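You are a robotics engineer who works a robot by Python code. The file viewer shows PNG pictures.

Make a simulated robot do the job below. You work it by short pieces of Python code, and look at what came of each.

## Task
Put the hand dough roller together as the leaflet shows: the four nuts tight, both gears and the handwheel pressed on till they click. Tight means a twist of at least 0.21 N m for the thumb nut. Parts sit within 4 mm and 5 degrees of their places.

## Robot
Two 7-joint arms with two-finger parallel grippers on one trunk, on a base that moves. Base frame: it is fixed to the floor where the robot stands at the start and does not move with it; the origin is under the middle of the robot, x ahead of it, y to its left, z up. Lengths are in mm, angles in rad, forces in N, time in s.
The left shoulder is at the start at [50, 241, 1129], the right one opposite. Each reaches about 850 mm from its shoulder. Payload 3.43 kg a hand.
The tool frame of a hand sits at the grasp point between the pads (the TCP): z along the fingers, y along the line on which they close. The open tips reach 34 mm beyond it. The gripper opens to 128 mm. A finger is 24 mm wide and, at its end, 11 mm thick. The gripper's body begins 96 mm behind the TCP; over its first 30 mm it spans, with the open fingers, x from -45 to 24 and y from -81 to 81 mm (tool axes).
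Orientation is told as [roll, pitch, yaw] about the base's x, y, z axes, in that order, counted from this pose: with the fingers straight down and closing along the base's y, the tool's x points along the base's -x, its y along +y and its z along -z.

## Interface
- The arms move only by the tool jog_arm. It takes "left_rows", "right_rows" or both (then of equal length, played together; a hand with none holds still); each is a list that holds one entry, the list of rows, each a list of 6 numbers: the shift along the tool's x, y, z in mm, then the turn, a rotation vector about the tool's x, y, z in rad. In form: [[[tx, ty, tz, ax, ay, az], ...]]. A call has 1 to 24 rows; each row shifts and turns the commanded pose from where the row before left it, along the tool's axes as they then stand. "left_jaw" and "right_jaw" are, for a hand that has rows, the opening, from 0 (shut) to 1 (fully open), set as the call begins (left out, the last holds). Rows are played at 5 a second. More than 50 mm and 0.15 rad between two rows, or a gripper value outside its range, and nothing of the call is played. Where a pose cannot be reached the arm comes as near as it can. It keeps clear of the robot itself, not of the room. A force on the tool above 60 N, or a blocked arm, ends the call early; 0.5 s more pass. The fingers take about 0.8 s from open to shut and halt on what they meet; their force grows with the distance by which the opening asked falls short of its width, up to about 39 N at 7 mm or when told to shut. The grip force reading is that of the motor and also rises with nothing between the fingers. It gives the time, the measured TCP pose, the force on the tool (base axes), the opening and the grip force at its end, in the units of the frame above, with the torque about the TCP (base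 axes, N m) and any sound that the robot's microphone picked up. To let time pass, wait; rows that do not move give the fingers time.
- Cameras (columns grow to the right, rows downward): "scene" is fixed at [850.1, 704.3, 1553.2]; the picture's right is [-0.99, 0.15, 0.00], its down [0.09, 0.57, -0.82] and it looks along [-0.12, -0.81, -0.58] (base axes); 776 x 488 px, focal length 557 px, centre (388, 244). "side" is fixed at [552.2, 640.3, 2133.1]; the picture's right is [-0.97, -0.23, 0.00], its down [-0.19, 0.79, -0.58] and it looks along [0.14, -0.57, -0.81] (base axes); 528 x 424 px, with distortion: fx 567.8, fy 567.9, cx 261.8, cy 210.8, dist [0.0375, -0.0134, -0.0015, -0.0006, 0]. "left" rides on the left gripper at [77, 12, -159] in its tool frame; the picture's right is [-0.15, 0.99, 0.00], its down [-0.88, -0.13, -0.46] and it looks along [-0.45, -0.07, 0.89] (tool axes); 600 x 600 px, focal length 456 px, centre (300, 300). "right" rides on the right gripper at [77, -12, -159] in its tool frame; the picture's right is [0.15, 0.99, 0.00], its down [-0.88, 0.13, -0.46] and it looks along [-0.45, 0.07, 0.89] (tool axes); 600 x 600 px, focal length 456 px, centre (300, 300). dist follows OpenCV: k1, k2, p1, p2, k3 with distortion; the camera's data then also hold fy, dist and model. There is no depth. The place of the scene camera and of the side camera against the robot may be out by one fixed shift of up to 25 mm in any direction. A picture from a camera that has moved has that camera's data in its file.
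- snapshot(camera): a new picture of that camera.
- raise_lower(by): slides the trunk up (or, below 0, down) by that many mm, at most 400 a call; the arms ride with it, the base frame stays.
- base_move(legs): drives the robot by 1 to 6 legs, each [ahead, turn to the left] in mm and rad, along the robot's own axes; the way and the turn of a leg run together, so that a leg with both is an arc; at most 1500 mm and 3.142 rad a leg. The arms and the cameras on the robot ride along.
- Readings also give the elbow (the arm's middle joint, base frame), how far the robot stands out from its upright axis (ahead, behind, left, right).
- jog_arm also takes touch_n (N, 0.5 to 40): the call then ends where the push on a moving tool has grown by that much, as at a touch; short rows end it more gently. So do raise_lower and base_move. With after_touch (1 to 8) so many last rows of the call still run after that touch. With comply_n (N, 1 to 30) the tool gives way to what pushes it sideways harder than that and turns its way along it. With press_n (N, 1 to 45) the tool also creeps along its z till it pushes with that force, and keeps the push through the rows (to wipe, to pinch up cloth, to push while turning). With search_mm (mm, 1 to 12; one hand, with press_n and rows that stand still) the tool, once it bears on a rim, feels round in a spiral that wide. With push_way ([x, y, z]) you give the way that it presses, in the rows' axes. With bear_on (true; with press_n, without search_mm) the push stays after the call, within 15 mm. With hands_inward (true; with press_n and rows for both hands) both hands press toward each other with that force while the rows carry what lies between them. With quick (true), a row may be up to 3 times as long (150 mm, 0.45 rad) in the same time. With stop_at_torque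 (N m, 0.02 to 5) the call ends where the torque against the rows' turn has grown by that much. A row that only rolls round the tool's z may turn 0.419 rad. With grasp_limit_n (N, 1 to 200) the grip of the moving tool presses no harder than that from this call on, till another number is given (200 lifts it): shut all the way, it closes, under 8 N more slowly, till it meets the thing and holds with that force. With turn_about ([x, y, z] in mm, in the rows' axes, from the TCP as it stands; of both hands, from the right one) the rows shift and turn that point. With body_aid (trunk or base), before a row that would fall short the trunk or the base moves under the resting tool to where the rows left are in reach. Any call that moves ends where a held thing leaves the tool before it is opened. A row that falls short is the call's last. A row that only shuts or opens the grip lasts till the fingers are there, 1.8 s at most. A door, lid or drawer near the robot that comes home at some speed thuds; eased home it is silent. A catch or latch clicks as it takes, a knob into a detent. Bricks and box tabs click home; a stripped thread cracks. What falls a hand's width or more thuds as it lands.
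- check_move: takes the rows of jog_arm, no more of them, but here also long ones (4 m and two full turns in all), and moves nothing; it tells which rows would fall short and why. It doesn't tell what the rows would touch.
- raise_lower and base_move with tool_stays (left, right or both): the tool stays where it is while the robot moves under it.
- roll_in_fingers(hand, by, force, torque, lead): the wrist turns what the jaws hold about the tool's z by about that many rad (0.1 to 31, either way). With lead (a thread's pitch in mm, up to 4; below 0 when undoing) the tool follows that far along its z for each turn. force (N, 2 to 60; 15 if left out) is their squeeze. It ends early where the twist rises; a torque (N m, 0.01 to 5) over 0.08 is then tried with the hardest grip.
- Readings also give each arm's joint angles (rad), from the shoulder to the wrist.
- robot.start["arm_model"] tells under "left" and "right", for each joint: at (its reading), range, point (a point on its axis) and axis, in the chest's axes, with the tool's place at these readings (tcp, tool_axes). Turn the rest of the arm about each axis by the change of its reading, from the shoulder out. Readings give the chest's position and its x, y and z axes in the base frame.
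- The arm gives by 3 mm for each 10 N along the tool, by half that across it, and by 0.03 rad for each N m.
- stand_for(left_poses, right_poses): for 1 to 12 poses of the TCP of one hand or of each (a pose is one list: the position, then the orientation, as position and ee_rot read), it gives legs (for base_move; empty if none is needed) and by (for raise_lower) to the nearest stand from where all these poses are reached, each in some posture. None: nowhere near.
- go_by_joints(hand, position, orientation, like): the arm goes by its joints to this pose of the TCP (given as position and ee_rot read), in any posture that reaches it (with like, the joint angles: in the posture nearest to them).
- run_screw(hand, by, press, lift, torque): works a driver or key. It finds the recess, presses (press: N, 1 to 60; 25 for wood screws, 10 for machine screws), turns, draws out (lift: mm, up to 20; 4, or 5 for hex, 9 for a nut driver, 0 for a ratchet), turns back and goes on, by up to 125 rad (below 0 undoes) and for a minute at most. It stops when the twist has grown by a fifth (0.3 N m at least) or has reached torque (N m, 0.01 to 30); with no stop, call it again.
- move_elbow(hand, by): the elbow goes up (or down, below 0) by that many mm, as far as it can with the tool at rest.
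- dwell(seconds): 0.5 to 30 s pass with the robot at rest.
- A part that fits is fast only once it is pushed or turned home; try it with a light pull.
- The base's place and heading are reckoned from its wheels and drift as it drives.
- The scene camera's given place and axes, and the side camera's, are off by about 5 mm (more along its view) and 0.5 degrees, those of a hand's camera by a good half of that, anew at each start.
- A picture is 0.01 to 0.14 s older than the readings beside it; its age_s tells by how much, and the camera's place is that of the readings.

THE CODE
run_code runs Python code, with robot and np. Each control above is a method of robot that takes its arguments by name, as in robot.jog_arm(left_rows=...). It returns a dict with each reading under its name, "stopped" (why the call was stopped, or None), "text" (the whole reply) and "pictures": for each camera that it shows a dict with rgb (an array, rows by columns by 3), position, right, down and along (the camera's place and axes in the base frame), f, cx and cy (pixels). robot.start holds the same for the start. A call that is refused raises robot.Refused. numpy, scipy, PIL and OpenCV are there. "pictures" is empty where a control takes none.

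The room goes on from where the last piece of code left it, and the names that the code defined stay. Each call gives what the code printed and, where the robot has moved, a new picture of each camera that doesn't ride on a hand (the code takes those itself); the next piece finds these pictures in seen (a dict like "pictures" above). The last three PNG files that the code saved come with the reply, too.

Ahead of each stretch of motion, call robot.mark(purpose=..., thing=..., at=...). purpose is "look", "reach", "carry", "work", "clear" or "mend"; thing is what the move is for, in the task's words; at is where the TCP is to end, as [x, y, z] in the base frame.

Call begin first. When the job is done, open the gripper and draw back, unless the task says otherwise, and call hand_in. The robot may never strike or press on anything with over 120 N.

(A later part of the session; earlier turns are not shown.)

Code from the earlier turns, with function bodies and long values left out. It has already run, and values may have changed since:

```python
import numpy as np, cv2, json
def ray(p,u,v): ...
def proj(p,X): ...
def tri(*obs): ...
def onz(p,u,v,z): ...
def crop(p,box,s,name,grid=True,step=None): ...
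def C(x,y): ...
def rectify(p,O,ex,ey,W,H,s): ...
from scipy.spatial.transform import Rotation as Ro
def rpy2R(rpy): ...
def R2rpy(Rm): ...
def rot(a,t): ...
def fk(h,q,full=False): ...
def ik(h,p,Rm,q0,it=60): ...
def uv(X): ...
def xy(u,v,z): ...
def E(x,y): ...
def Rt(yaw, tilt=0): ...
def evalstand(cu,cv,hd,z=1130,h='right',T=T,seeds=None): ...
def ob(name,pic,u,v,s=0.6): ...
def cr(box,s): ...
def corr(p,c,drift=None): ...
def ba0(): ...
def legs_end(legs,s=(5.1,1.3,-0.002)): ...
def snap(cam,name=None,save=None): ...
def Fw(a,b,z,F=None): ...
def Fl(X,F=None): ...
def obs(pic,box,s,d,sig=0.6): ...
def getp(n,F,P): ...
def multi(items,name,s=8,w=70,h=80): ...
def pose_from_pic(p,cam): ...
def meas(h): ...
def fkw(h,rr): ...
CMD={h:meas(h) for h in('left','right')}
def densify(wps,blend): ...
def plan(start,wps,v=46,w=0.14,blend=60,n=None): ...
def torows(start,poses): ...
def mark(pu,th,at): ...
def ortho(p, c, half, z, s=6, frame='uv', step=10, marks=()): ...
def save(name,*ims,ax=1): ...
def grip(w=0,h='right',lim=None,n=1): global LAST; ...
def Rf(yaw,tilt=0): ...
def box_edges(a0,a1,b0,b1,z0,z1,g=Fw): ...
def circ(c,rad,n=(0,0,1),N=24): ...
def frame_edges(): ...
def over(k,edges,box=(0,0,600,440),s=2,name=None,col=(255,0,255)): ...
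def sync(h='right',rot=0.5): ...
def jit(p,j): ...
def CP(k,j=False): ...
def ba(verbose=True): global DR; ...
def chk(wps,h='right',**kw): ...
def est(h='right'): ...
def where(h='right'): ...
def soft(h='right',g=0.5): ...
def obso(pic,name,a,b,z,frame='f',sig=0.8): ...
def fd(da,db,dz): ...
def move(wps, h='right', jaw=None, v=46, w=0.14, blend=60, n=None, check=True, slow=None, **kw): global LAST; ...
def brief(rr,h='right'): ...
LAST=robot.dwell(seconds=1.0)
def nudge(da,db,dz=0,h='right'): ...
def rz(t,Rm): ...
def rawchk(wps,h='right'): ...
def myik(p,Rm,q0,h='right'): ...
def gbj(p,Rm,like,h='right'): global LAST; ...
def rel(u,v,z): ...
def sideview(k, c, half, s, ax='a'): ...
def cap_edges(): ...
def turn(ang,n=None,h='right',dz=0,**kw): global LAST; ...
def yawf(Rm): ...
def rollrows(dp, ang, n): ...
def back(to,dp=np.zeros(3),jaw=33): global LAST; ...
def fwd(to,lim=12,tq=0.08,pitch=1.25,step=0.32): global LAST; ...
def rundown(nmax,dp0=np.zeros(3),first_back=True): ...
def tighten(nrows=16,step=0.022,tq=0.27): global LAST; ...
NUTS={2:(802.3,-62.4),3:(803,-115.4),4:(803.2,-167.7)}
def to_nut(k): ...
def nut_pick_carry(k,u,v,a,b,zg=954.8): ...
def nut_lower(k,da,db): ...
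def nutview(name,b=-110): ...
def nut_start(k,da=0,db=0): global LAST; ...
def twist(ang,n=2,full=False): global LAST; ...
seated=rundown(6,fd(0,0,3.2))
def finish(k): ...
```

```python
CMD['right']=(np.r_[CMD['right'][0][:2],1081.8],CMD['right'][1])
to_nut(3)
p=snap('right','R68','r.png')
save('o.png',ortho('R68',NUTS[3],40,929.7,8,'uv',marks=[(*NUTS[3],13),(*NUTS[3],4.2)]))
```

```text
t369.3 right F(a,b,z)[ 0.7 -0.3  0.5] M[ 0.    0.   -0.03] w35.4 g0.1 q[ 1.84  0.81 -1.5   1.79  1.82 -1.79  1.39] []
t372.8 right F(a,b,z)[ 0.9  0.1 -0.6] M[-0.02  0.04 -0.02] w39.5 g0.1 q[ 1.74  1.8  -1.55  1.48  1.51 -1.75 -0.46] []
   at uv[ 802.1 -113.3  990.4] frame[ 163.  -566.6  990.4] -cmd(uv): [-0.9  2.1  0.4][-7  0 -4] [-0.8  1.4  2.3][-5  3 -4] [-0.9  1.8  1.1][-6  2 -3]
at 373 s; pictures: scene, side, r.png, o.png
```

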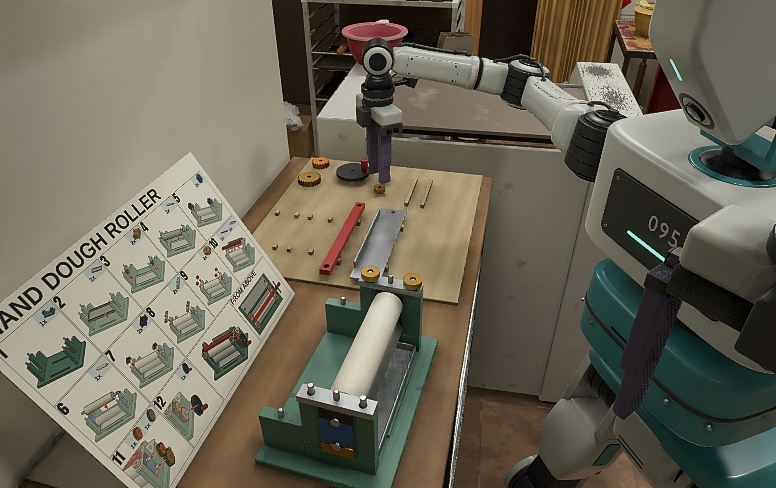

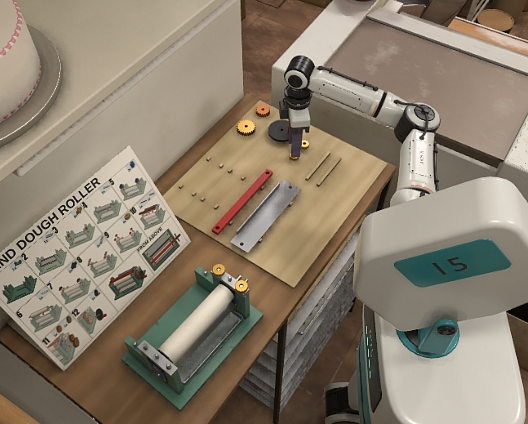

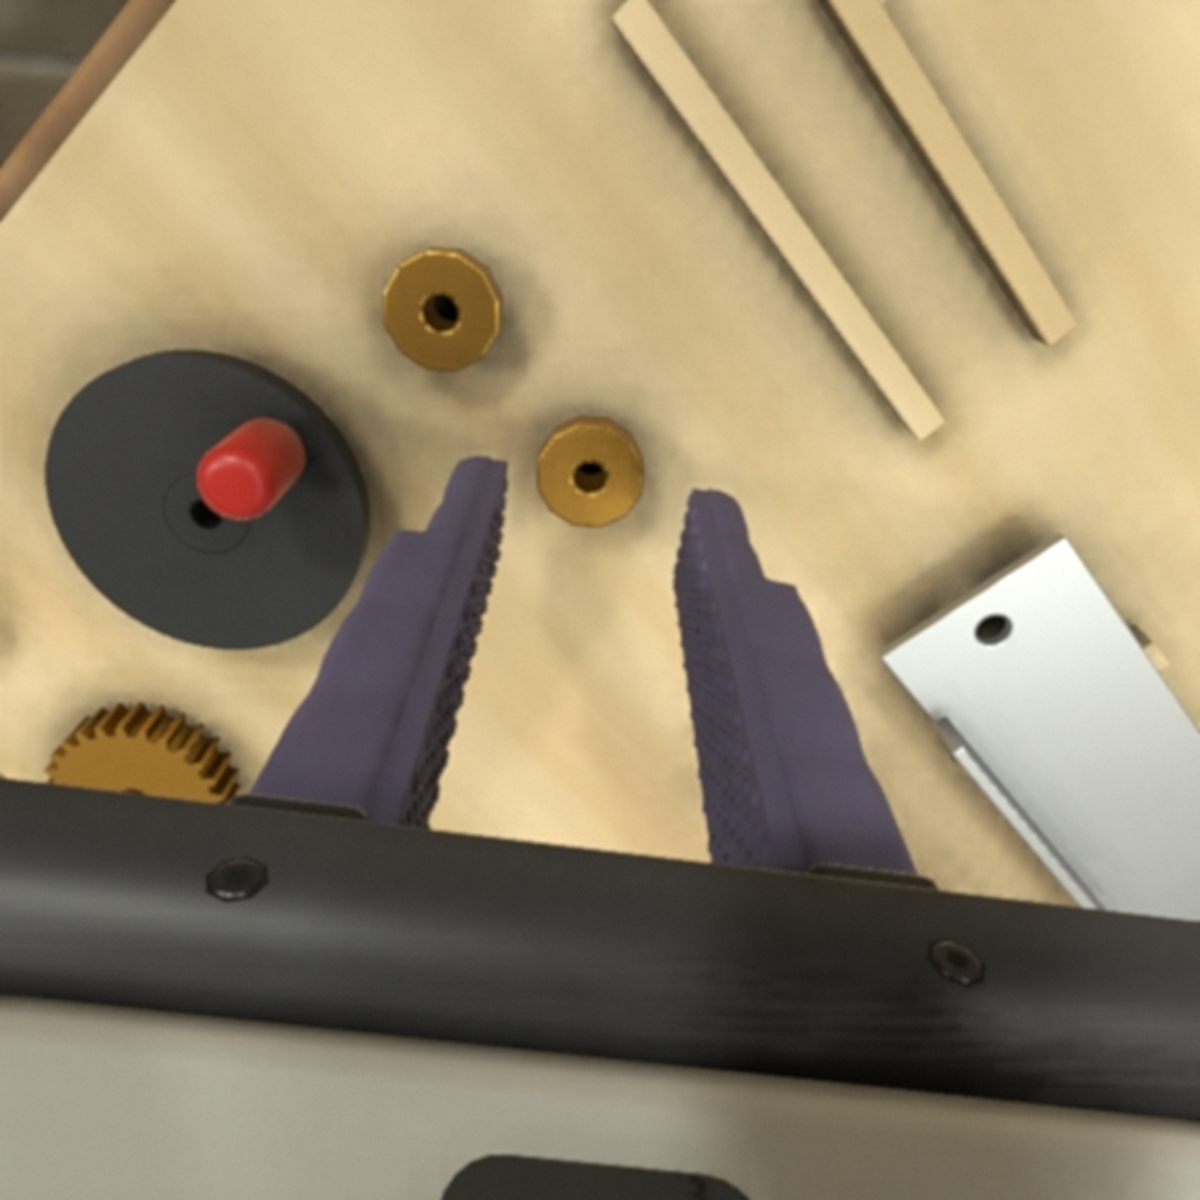

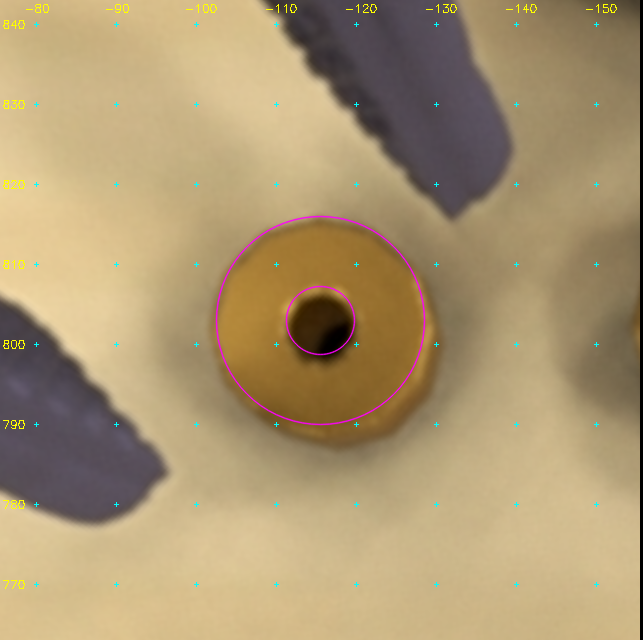

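```python
def nut_pick_carry(k,u,v,a,b,zg=954.8):
    pg=rel(u,v,zg);Rn=CMD['right'][1]
    move([(pg,Rn)],v=16,check=False)
    grip(0,lim=200)
    snap('right',f'G{k}')
    hov=Fw(a,b,1102)
    mark('carry',f'thumb nut {k}',Fw(a,b,1088))
    move([(pg+[0,0,50],Rn),(xy(720,80,1028),Rn),(xy(680,270,1125),Rn),(Fw(a,b,1125),Rn),(hov,Rn)],blend=[28,80,60,14],slow=(12,5))
nut_pick_carry(3,802.1,-114.9,-32,110)
p=snap('right','R69','r.png')
nutview('R69',110)
```

```text
t374.3 right F(a,b,z)[0.2 0.2 0.4] M[ 0.    0.02 -0.02] w39.5 g0.0 q[ 1.73  1.82 -1.64  1.48  1.52 -1.64 -0.47] []
   at uv[ 801.7 -117.3  957.7] frame[ 162.8 -570.6  957.7] -cmd(uv): [-1.3 -0.2  2.9][-6  3 -5] [ 0.5 -0.5  3. ][-5  3 -6] [ 0.4 -1.1  3.4][-7  0 -5]
t375.0 right F(a,b,z)[0.1 0.4 0.1] M[-0.01 -0.    0.01] w26.7 g38.6 q[ 1.73  1.82 -1.64  1.48  1.52 -1.64 -0.47] []
t379.7 right F(a,b,z)[ 0.2  1.2 -1. ] M[-0.03 -0.    0.02] w26.7 g39.3 q[ 1.88  0.05 -1.58  1.04  1.83 -1.74  0.87] []
   at uv[ 640.   571.9 1100.1] frame[ -31.9  110.  1100.1] -cmd(uv): [ 0.1 -0.  -1.9][-6  3 -6] [-0.3  0.2 -1.9][-5  3 -6] [-0.3 -0.6 -2.4][-6  0 -6]
[ -31.9189157   109.95744215 1100.07729654]
at 380 s; pictures: scene, side, r.png, o.png
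```

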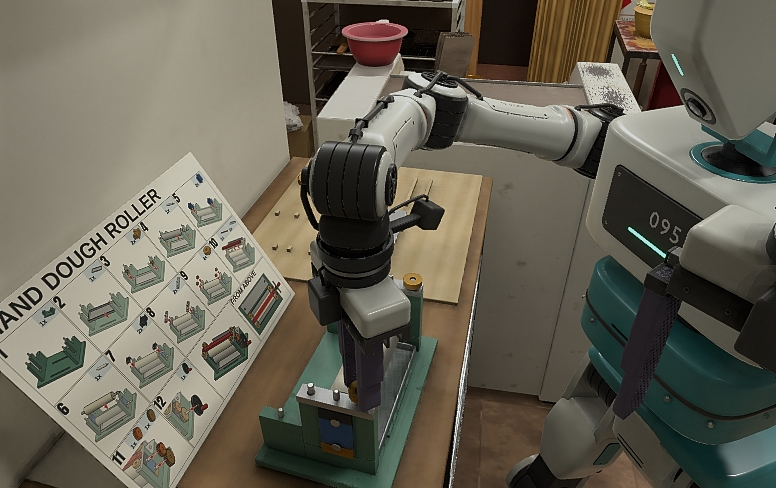

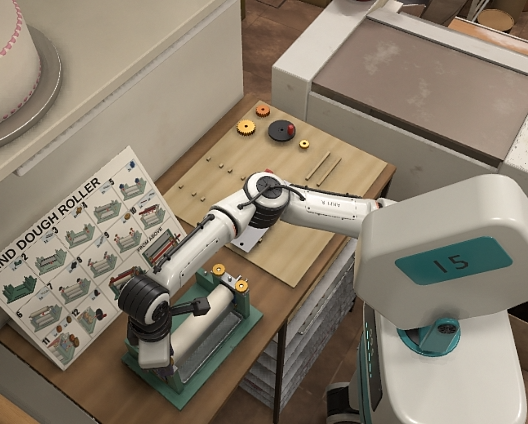

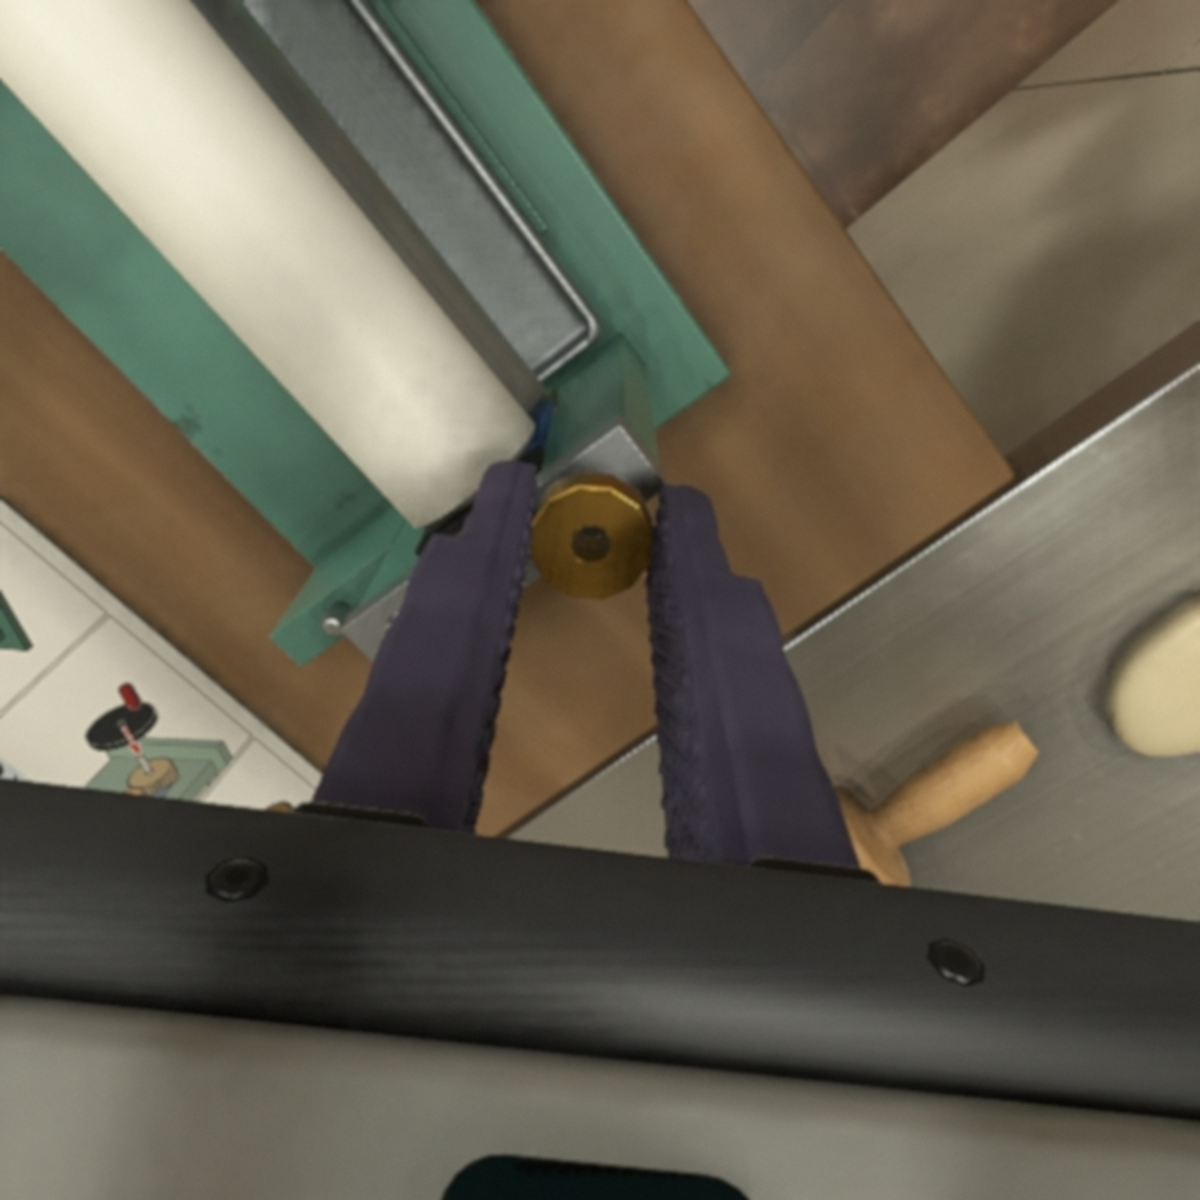

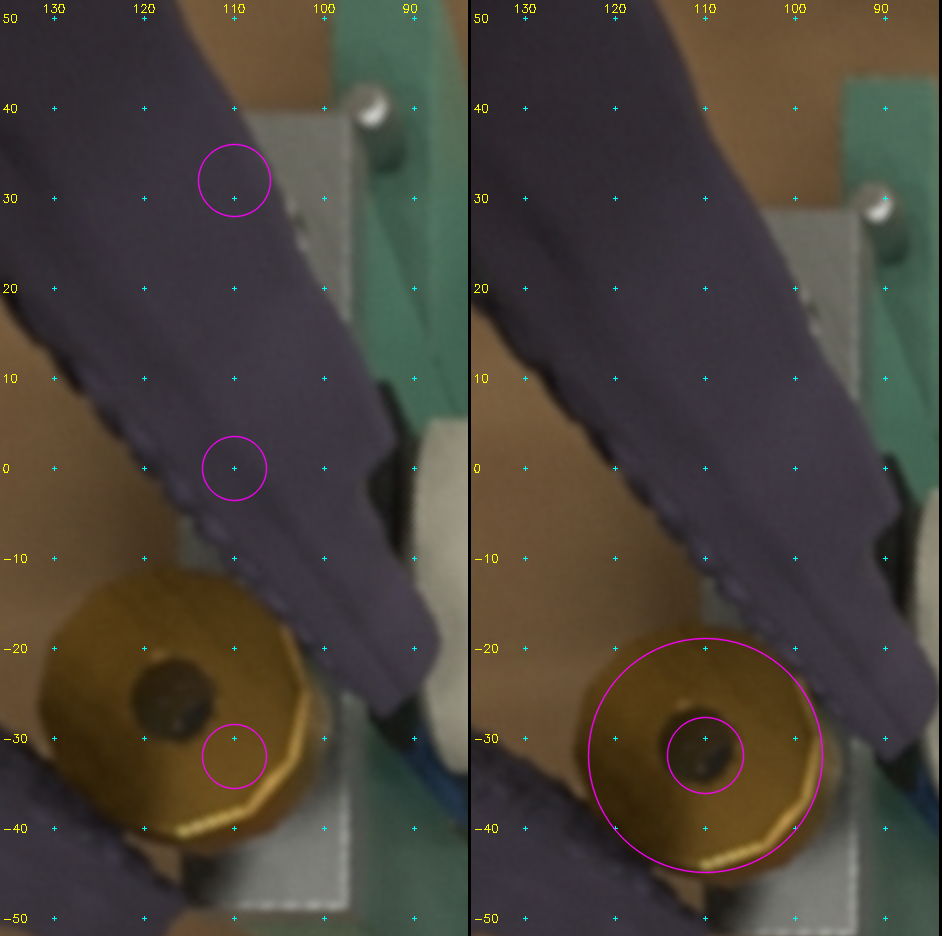

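```python
A=ortho('R69',(0,110),(52,22),1044,9,'f',step=5)
B=ortho('R64',(0,-110),(52,22),1044,9,'f',step=5)
save('o.png',A,B,ax=1)
```

```text
at 380 s; pictures: o.png
```

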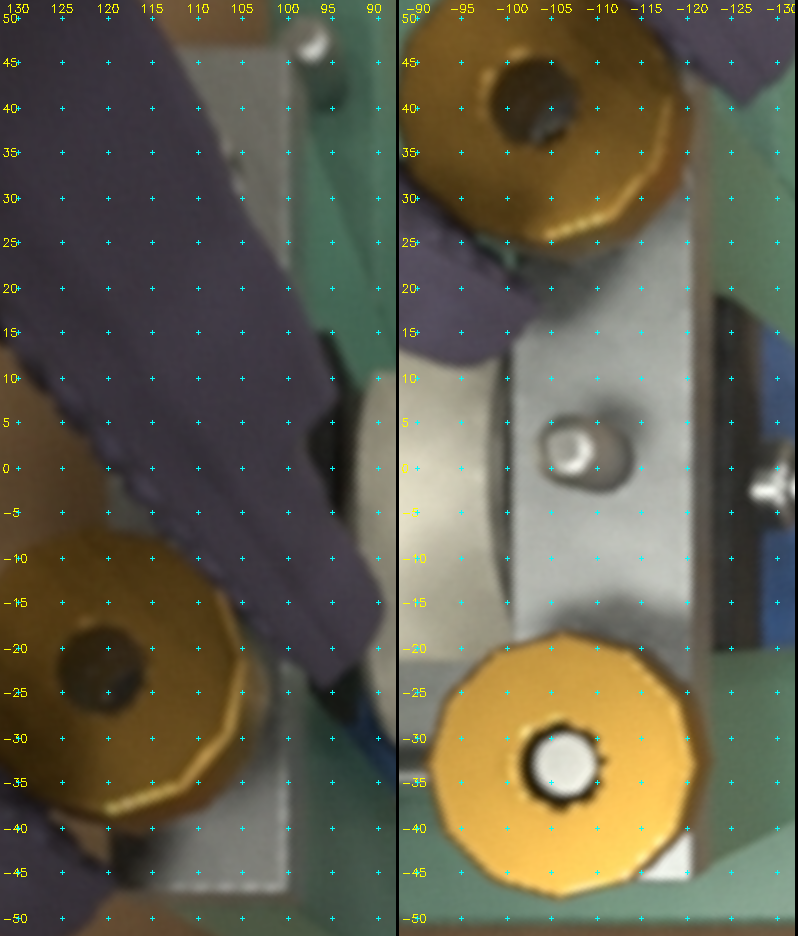

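```python
nut_lower(3,-1.2,-1.1)
p=snap('right','R70','r.png')
pm=meas('right')[0]
A=ortho('R70',(0,110),(52,22),1044,9,'f',step=5)
B=ortho('R70',(0,110),(52,22),pm[2]-26.8,9,'f',step=5,marks=[(*Fl(pm)[:2],4.2),(*Fl(pm)[:2],13)])
save('o.png',A,B,ax=1)
```

```text
t381.6 right F(a,b,z)[-1.2 -0.  -0.8] M[-0.04 -0.04  0.  ] w26.7 g38.8 q[ 1.86  0.07 -1.58  1.08  1.82 -1.72  0.89] ["stopped in row 7 (right hand): the force on the tool changed by as much as was asked; the commanded pose now lies on the row's line, as far along as the tool go"]
   at uv[ 637.3  570.8 1090.4] frame[ -34.6  108.8 1090.4] -cmd(uv): [-1.4 -0.1  0. ][-5 -1 -6] [-0.6 -1.6 -0.4][-5  1 -6] [-0.6 -1.7 -0.3][-5  0 -6]
at 382 s; pictures: scene, side, r.png, o.png
```

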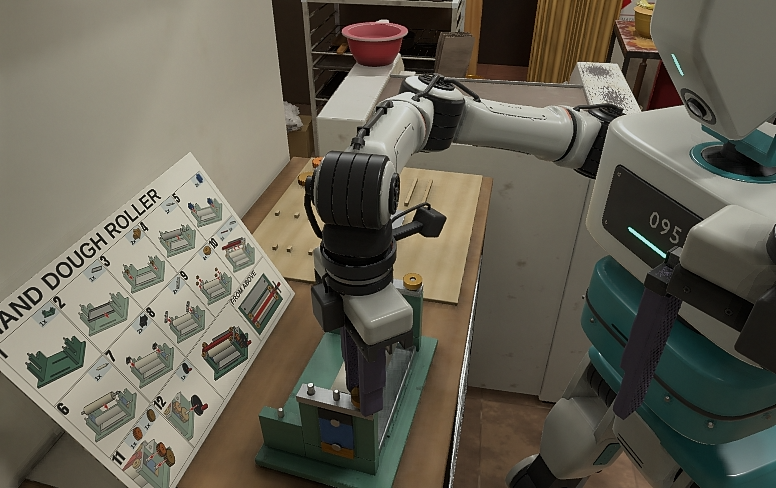

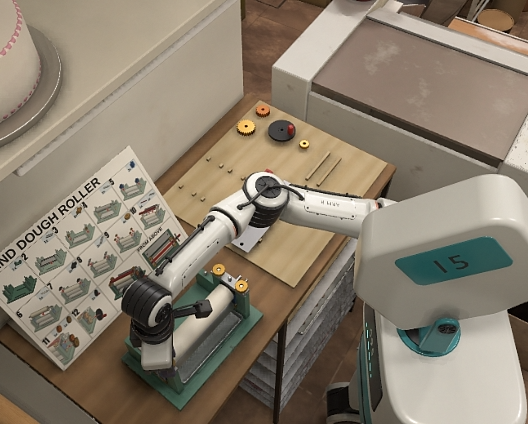

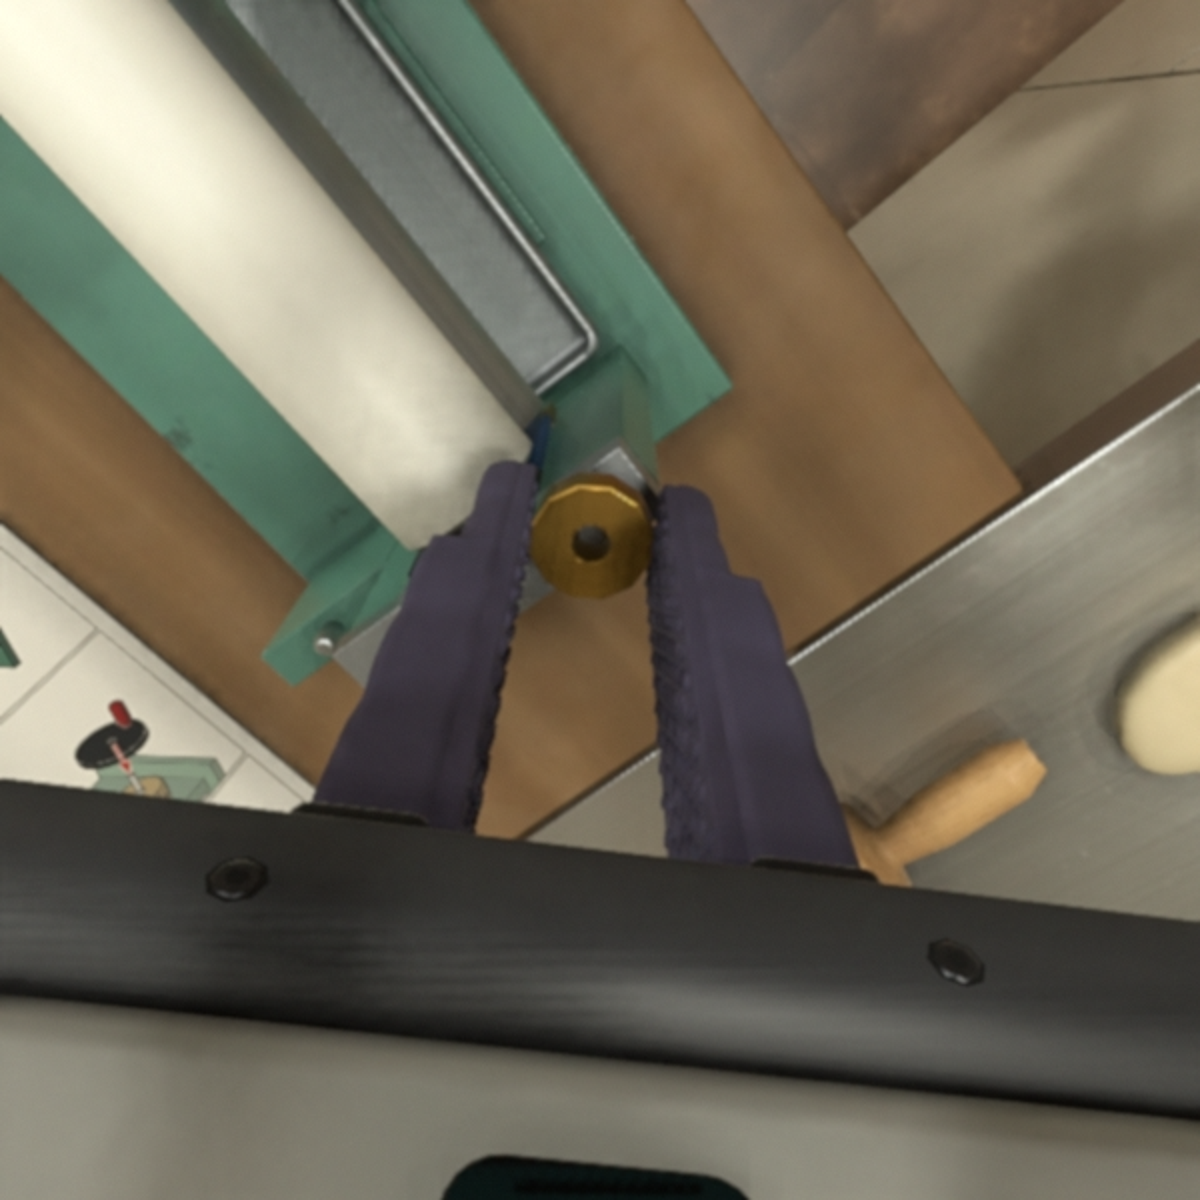

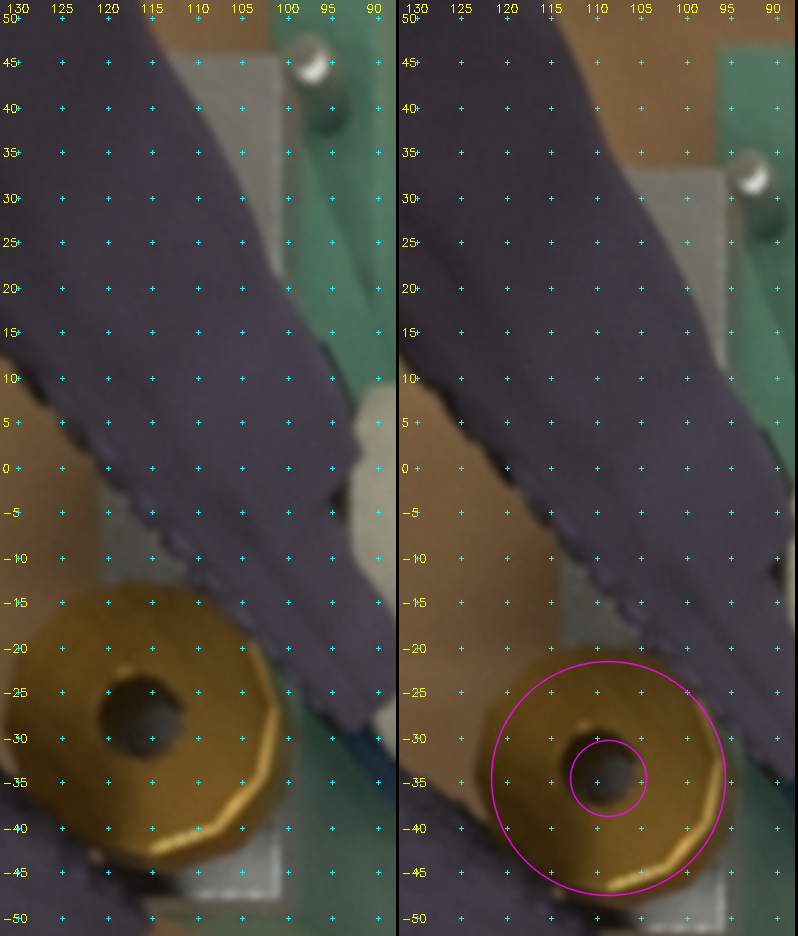

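```python
def nut_start(k,da=0,db=0,off=(0,0)):
    global LAST,AX
    mark('work',f'thumb nut {k}: screw on',CMD['right'][0]-[0,0,7])
    ang=yawf(CMD['right'][1])+0.785
    p,Rm=CMD['right'];n=7;o=fd(*off,0);poses=[]
    for i in range(n):
        t=ang*i/(n-1);poses.append((p+fd(da,db,0)*min(1,(i+1)/2)+o-rz(-t,np.eye(3))@o,Rm@Ro.from_rotvec([0,0,t]).as_matrix()))
    AX=p+fd(da,db,0)+o
    LAST=robot.jog_arm(right_rows=[torows(CMD['right'],poses)],press_n=6);brief(LAST)
    CMD['right']=poses[-1];pm,Rmm=where('right');z=np.mean([e[0][2] for e in est('right')]);print('yaw',yawf(Rmm),'z',z)
    CMD['right']=(np.r_[CMD['right'][0][:2],z-3.2],CMD['right'][1])
nut_start(3,0.1,0.3,(1.2,1.1))
p=snap('right','R71','r.png')
```

```text
t383.5 right F(a,b,z)[-0.7  0.7  7.2] M[-0.05 -0.    0.02] w26.7 g39.0 q[ 1.87  0.06 -1.6   1.06  1.84 -1.71  2.43] []
   at uv[ 638.6  573.6 1090.5] frame[ -33.3  111.6 1090.5] -cmd(uv): [-0.3  0.1  0.1][-2  6  5] [-0.9 -1.7  0.1][-1  5  5] [-1.1 -2.5  0.8][0 6 4]
yaw -0.7801948414801334 z 1090.733434980013
at 383 s; pictures: scene, side, r.png
```

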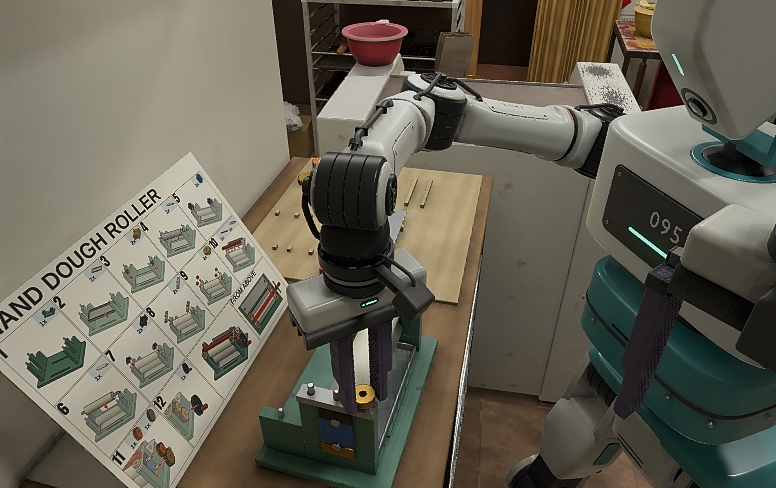

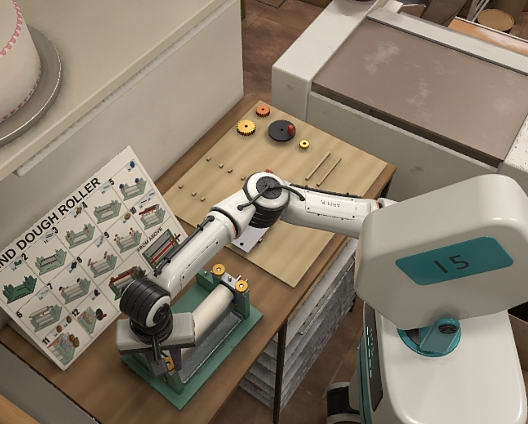

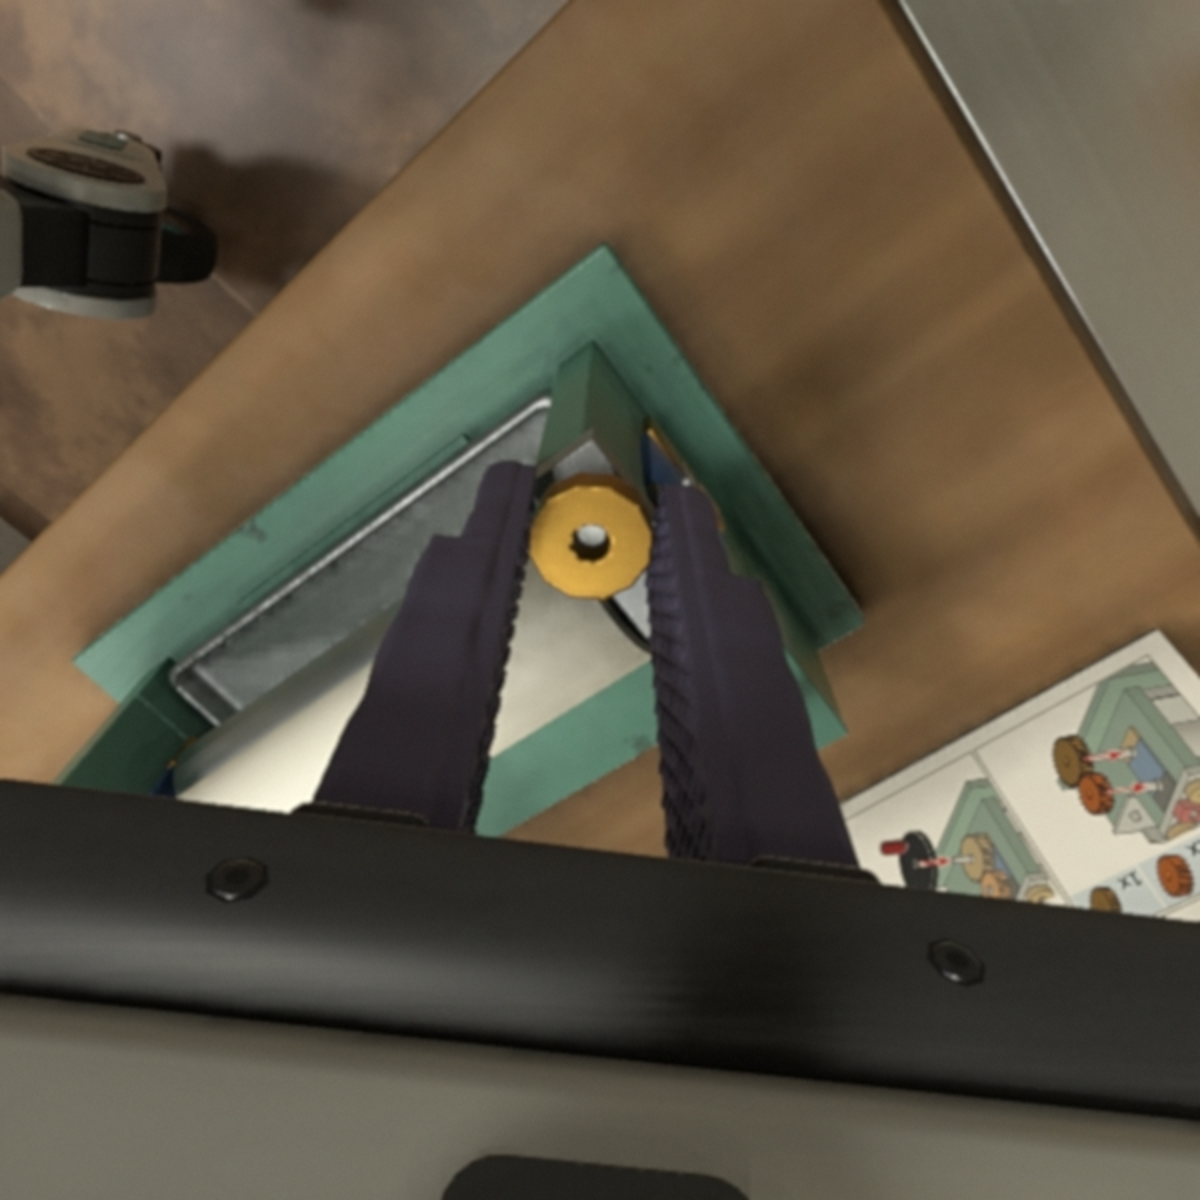

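```python
def rundown2(i0=0,nmax=19,dp0=np.zeros(3)):
    dp=dp0
    for i in range(i0,nmax):
        back(0.785,dp)
        st,F=fwd(-0.785,tq=0.13 if i<14 else 0.08,step=0.32 if i<15 else 0.2)
        if st: return i
        z=np.mean([e[0][2] for e in est('right')[:2]]);e=(1088.6-0.31*(i+1))-z
        CMD['right']=(np.r_[CMD['right'][0][:2],0.7*CMD['right'][0][2]+0.3*z],CMD['right'][1])
        dp=fd(*np.clip(F[:2]*0.08,-0.3,0.3),np.clip(0.35*e,-0.5,1.0))
    return None
d=AX-CMD['right'][0];d[2]=1088.6-CMD['right'][0][2]
i=rundown2(dp0=d);print(i)
if i is not None and i>=14: print(finish(3))
p=snap('right','R72','r.png')
```

```text
t388.2 yaw-0.79 at[ -32.8  110.8 1088.3] F[0.4 2.  0.3] Mz-0.01 w27.1 g9.6  []
t392.3 yaw-0.79 at[ -31.9  109.2 1088.3] F[-0.2 -0.2  0.4] Mz-0.03 w25.4 g10.1  []
t396.7 yaw-0.79 at[ -33.3  109.8 1088.1] F[-2.1 -2.9  0.9] Mz0.03 w25.5 g11.3  []
t401.0 yaw-0.79 at[ -31.6  110.  1084.5] F[ 1.1 -3.6  0.4] Mz0.02 w25.4 g11.2  []
t405.5 yaw-0.79 at[ -32.2  109.6 1087. ] F[-1.  -0.3 -0.9] Mz-0.03 w25.6 g9.5  []
t410.2 yaw-0.79 at[ -31.2  110.4 1086. ] F[-3.2  1.6 -0.4] Mz0.01 w25.4 g11.1  []
t414.6 yaw-0.79 at[ -32.6  110.2 1086.3] F[-1.7  1.8  2.2] Mz0.03 w25.8 g11.9  []
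t418.7 yaw-0.78 at[ -31.9  110.1 1084.6] F[-1.1  2.6  1.9] Mz0.03 w25.5 g11.2  []
t423.0 yaw-0.79 at[ -32.1  109.  1084.6] F[-0.  -3.1 -0.5] Mz0.02 w25.7 g11.2  []
t427.1 yaw-0.79 at[ -32.6  110.4 1087. ] F[ 0.1 -0.3  2.8] Mz-0.03 w25.4 g11.5  []
t431.5 yaw-0.79 at[ -31.8  109.3 1083.7] F[ 0.9 -0.9  0.7] Mz0.04 w25.9 g9.6  []
t435.8 yaw-0.79 at[ -33.2  111.1 1085.2] F[-1.7  2.   0.9] Mz0.04 w25.8 g11.8  []
t440.0 yaw-0.78 at[ -32.6  110.6 1084.9] F[-0.6  0.8  2.1] Mz0.03 w25.9 g11.3  []
t444.3 yaw-0.79 at[ -32.8  109.3 1083. ] F[-2.4 -1.   1.2] Mz0.04 w25.4 g11.1  []
t448.4 yaw-0.79 at[ -32.3  109.9 1081.4] F[-0.8 -1.4  0.7] Mz-0.02 w25.6 g11.4  []
t452.0 yaw0.44 at[ -33.4  108.3 1082.7] F[0.3 1.3 0.2] Mz-0.04 w25.3 g10.9 stopped in row 4 (right hand): the torque grew by the amount asked; the commanded pose is  []
15
t453.7 right F(a,b,z)[0.5 0.1 0.2] M[-0.01  0.05  0.09] w25.0 g37.0 q[ 1.8   0.07 -1.51  1.08  1.74 -1.75  1.34] []
yaw 0.33 Mz 0.09
t454.6 right F(a,b,z)[-1.4 -1.8 -0.1] M[-0.02 -0.02  0.27] w25.0 g37.1 q[ 1.8   0.07 -1.51  1.08  1.74 -1.75  1.47] []
yaw 0.195 Mz 0.27
True
at 455 s; pictures: scene, side, r.png
```

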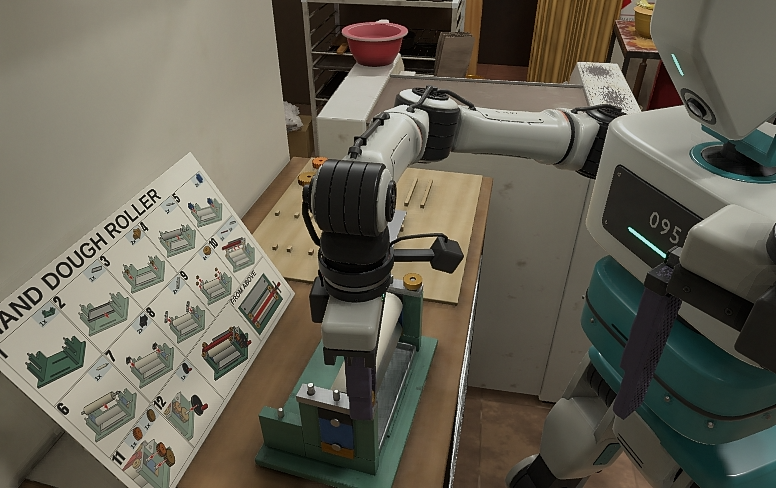

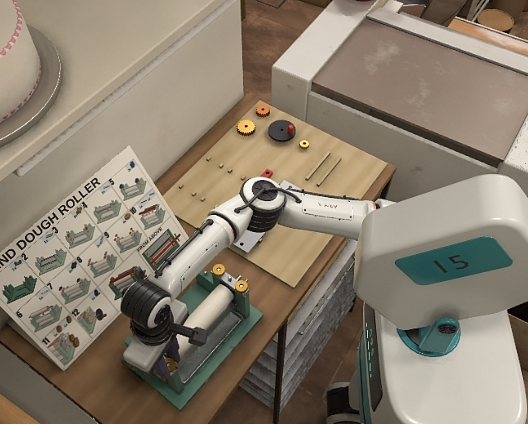

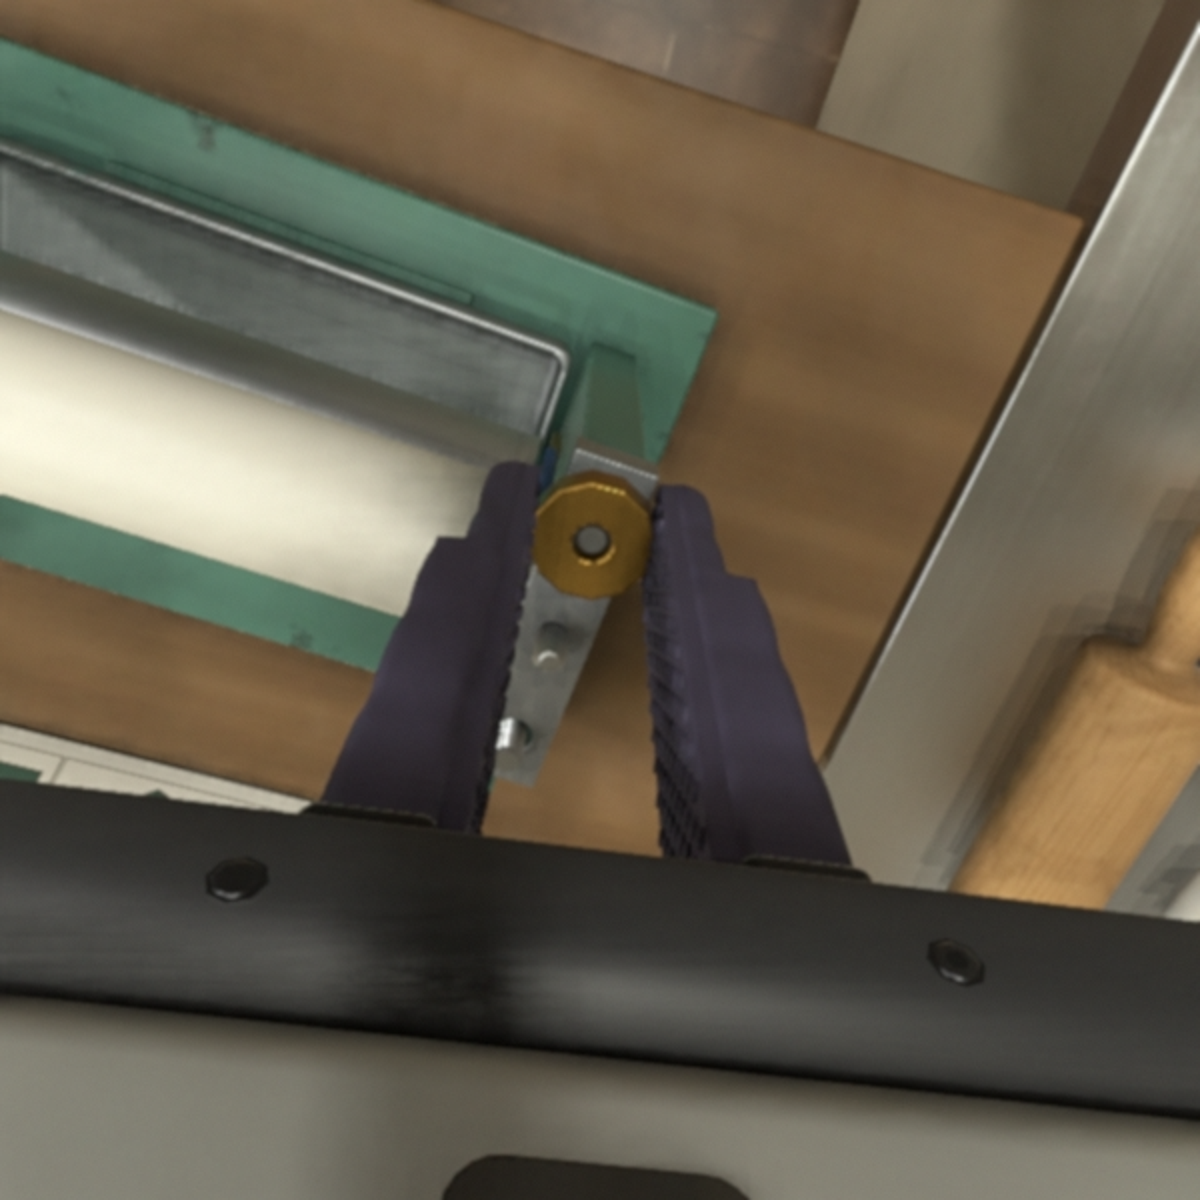

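```python
twist(0.035,n=1)
save('o.png',ortho('R68',(850,-170),(90,70),934,5,'uv'),ortho('R62',(850,-170),(90,70),934,5,'uv'),ax=1)
```

```text
t455.3 right F(a,b,z)[-2.6 -2.3  0.5] M[0.03 0.03 0.32] w25.0 g37.7 q[ 1.8   0.07 -1.51  1.08  1.75 -1.75  1.51] []
yaw 0.163 Mz 0.32
at 455 s; pictures: scene, side, o.png
```

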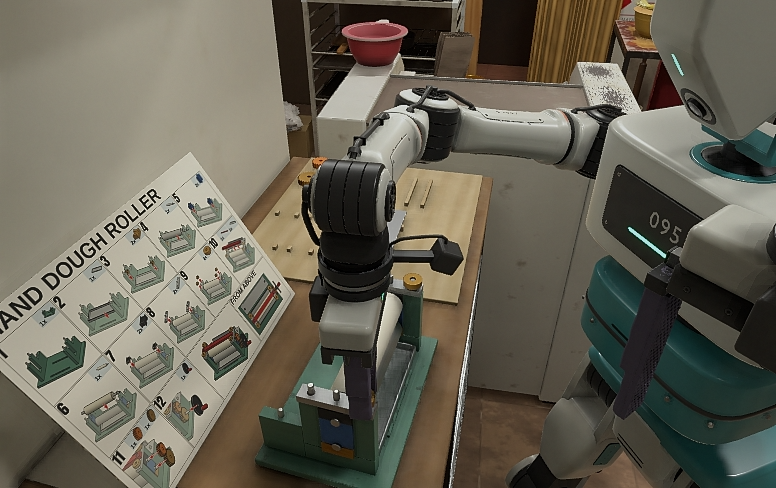

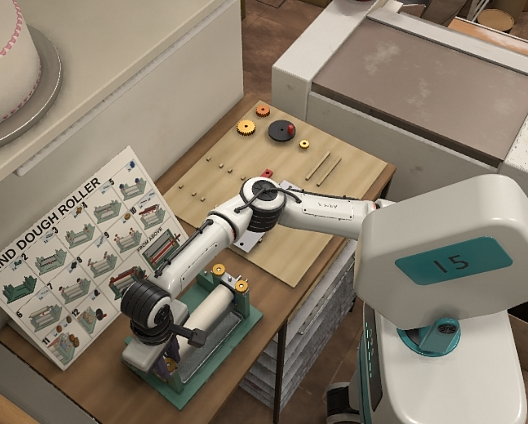

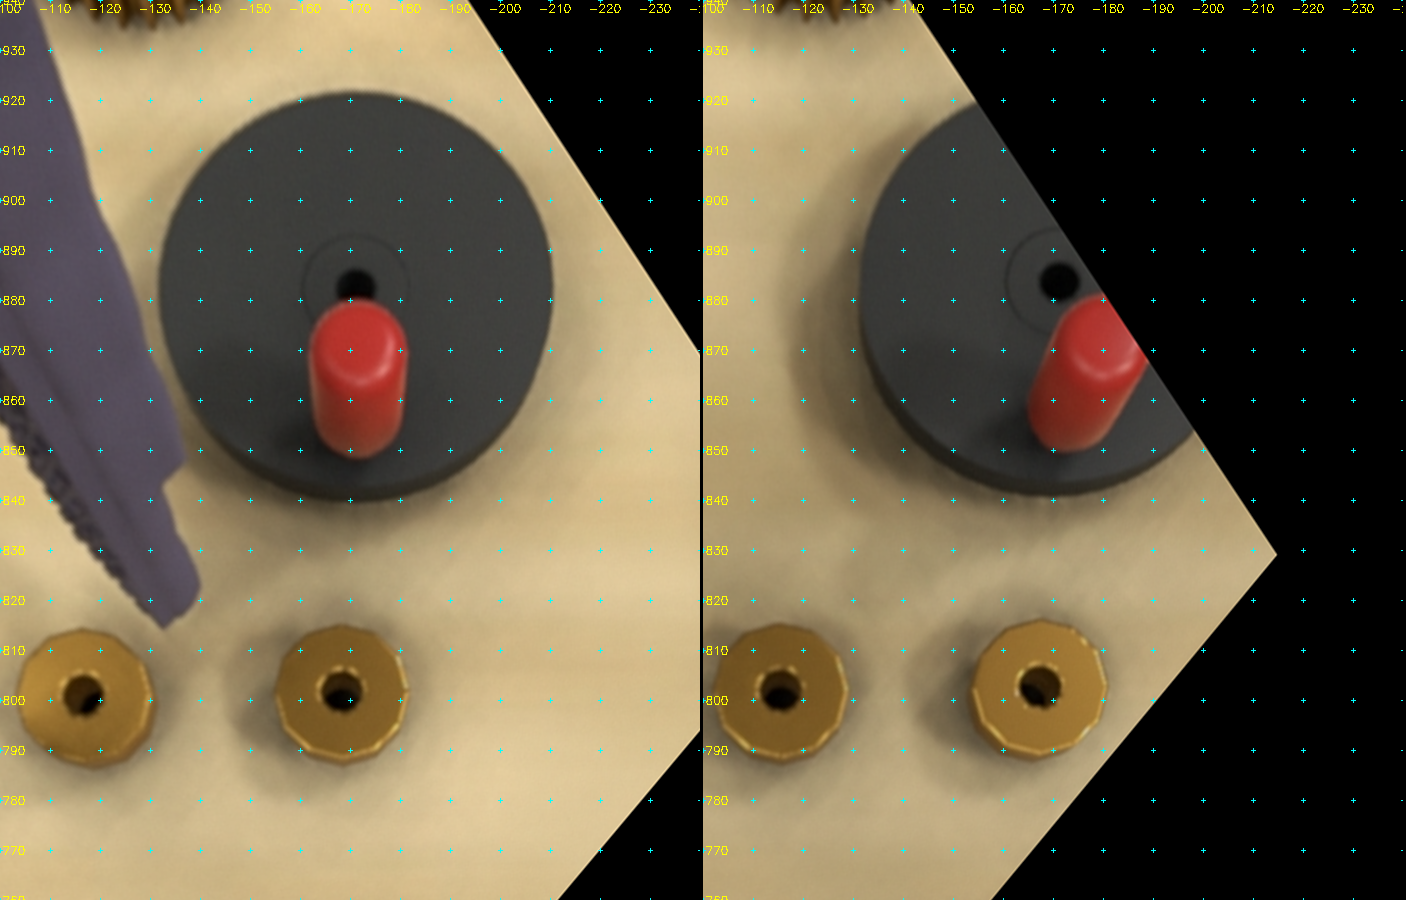

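```python
p,Rc=CMD['right'];CMD['right']=(np.r_[p[:2],1082.8],Rc);p=CMD['right'][0];Rn=Rf(0.45);u,v=NUTS[4]
mark('clear','thumb nut 3',p+[0,0,42])
grip(36,lim=200)
mark('reach','thumb nut 4',xy(u,v,956))
move([(np.r_[p[:2],1128],Rc),(xy(680,270,1128),Rf(0.25)),(xy(735,90,1050),Rf(0.35)),(xy(u,v,1020),Rn),(xy(u,v,990),Rn)],jaw=40,blend=[22,60,80,25],slow=(8,5))
p=snap('right','R73','r.png')
save('o.png',ortho('R73',NUTS[4],40,929.7,8,'uv',marks=[(*NUTS[4],13),(*NUTS[4],4.2)]))
```

```text
t456.7 right F(a,b,z)[-0.2 -0.7 -1.1] M[ 0.01 -0.05  0.01] w36.0 g0.0 q[ 1.8   0.07 -1.51  1.08  1.74 -1.75  1.52] []
t461.4 right F(a,b,z)[-0.4 -0.5  0.3] M[0.   0.01 0.01] w40.1 g0.1 q[ 1.77  1.81 -1.57  1.32  1.47 -1.74 -0.32] []
   at uv[ 805.  -169.3  992.8] frame[ 168.6 -622.4  992.8] -cmd(uv): [ 1.8 -1.6  2.8][-4  1  3] [ 1.4 -1.9  3.2][-5  4  1] [ 2.  -1.3  4. ][-5 -1  4]
at 461 s; pictures: scene, side, r.png, o.png
```

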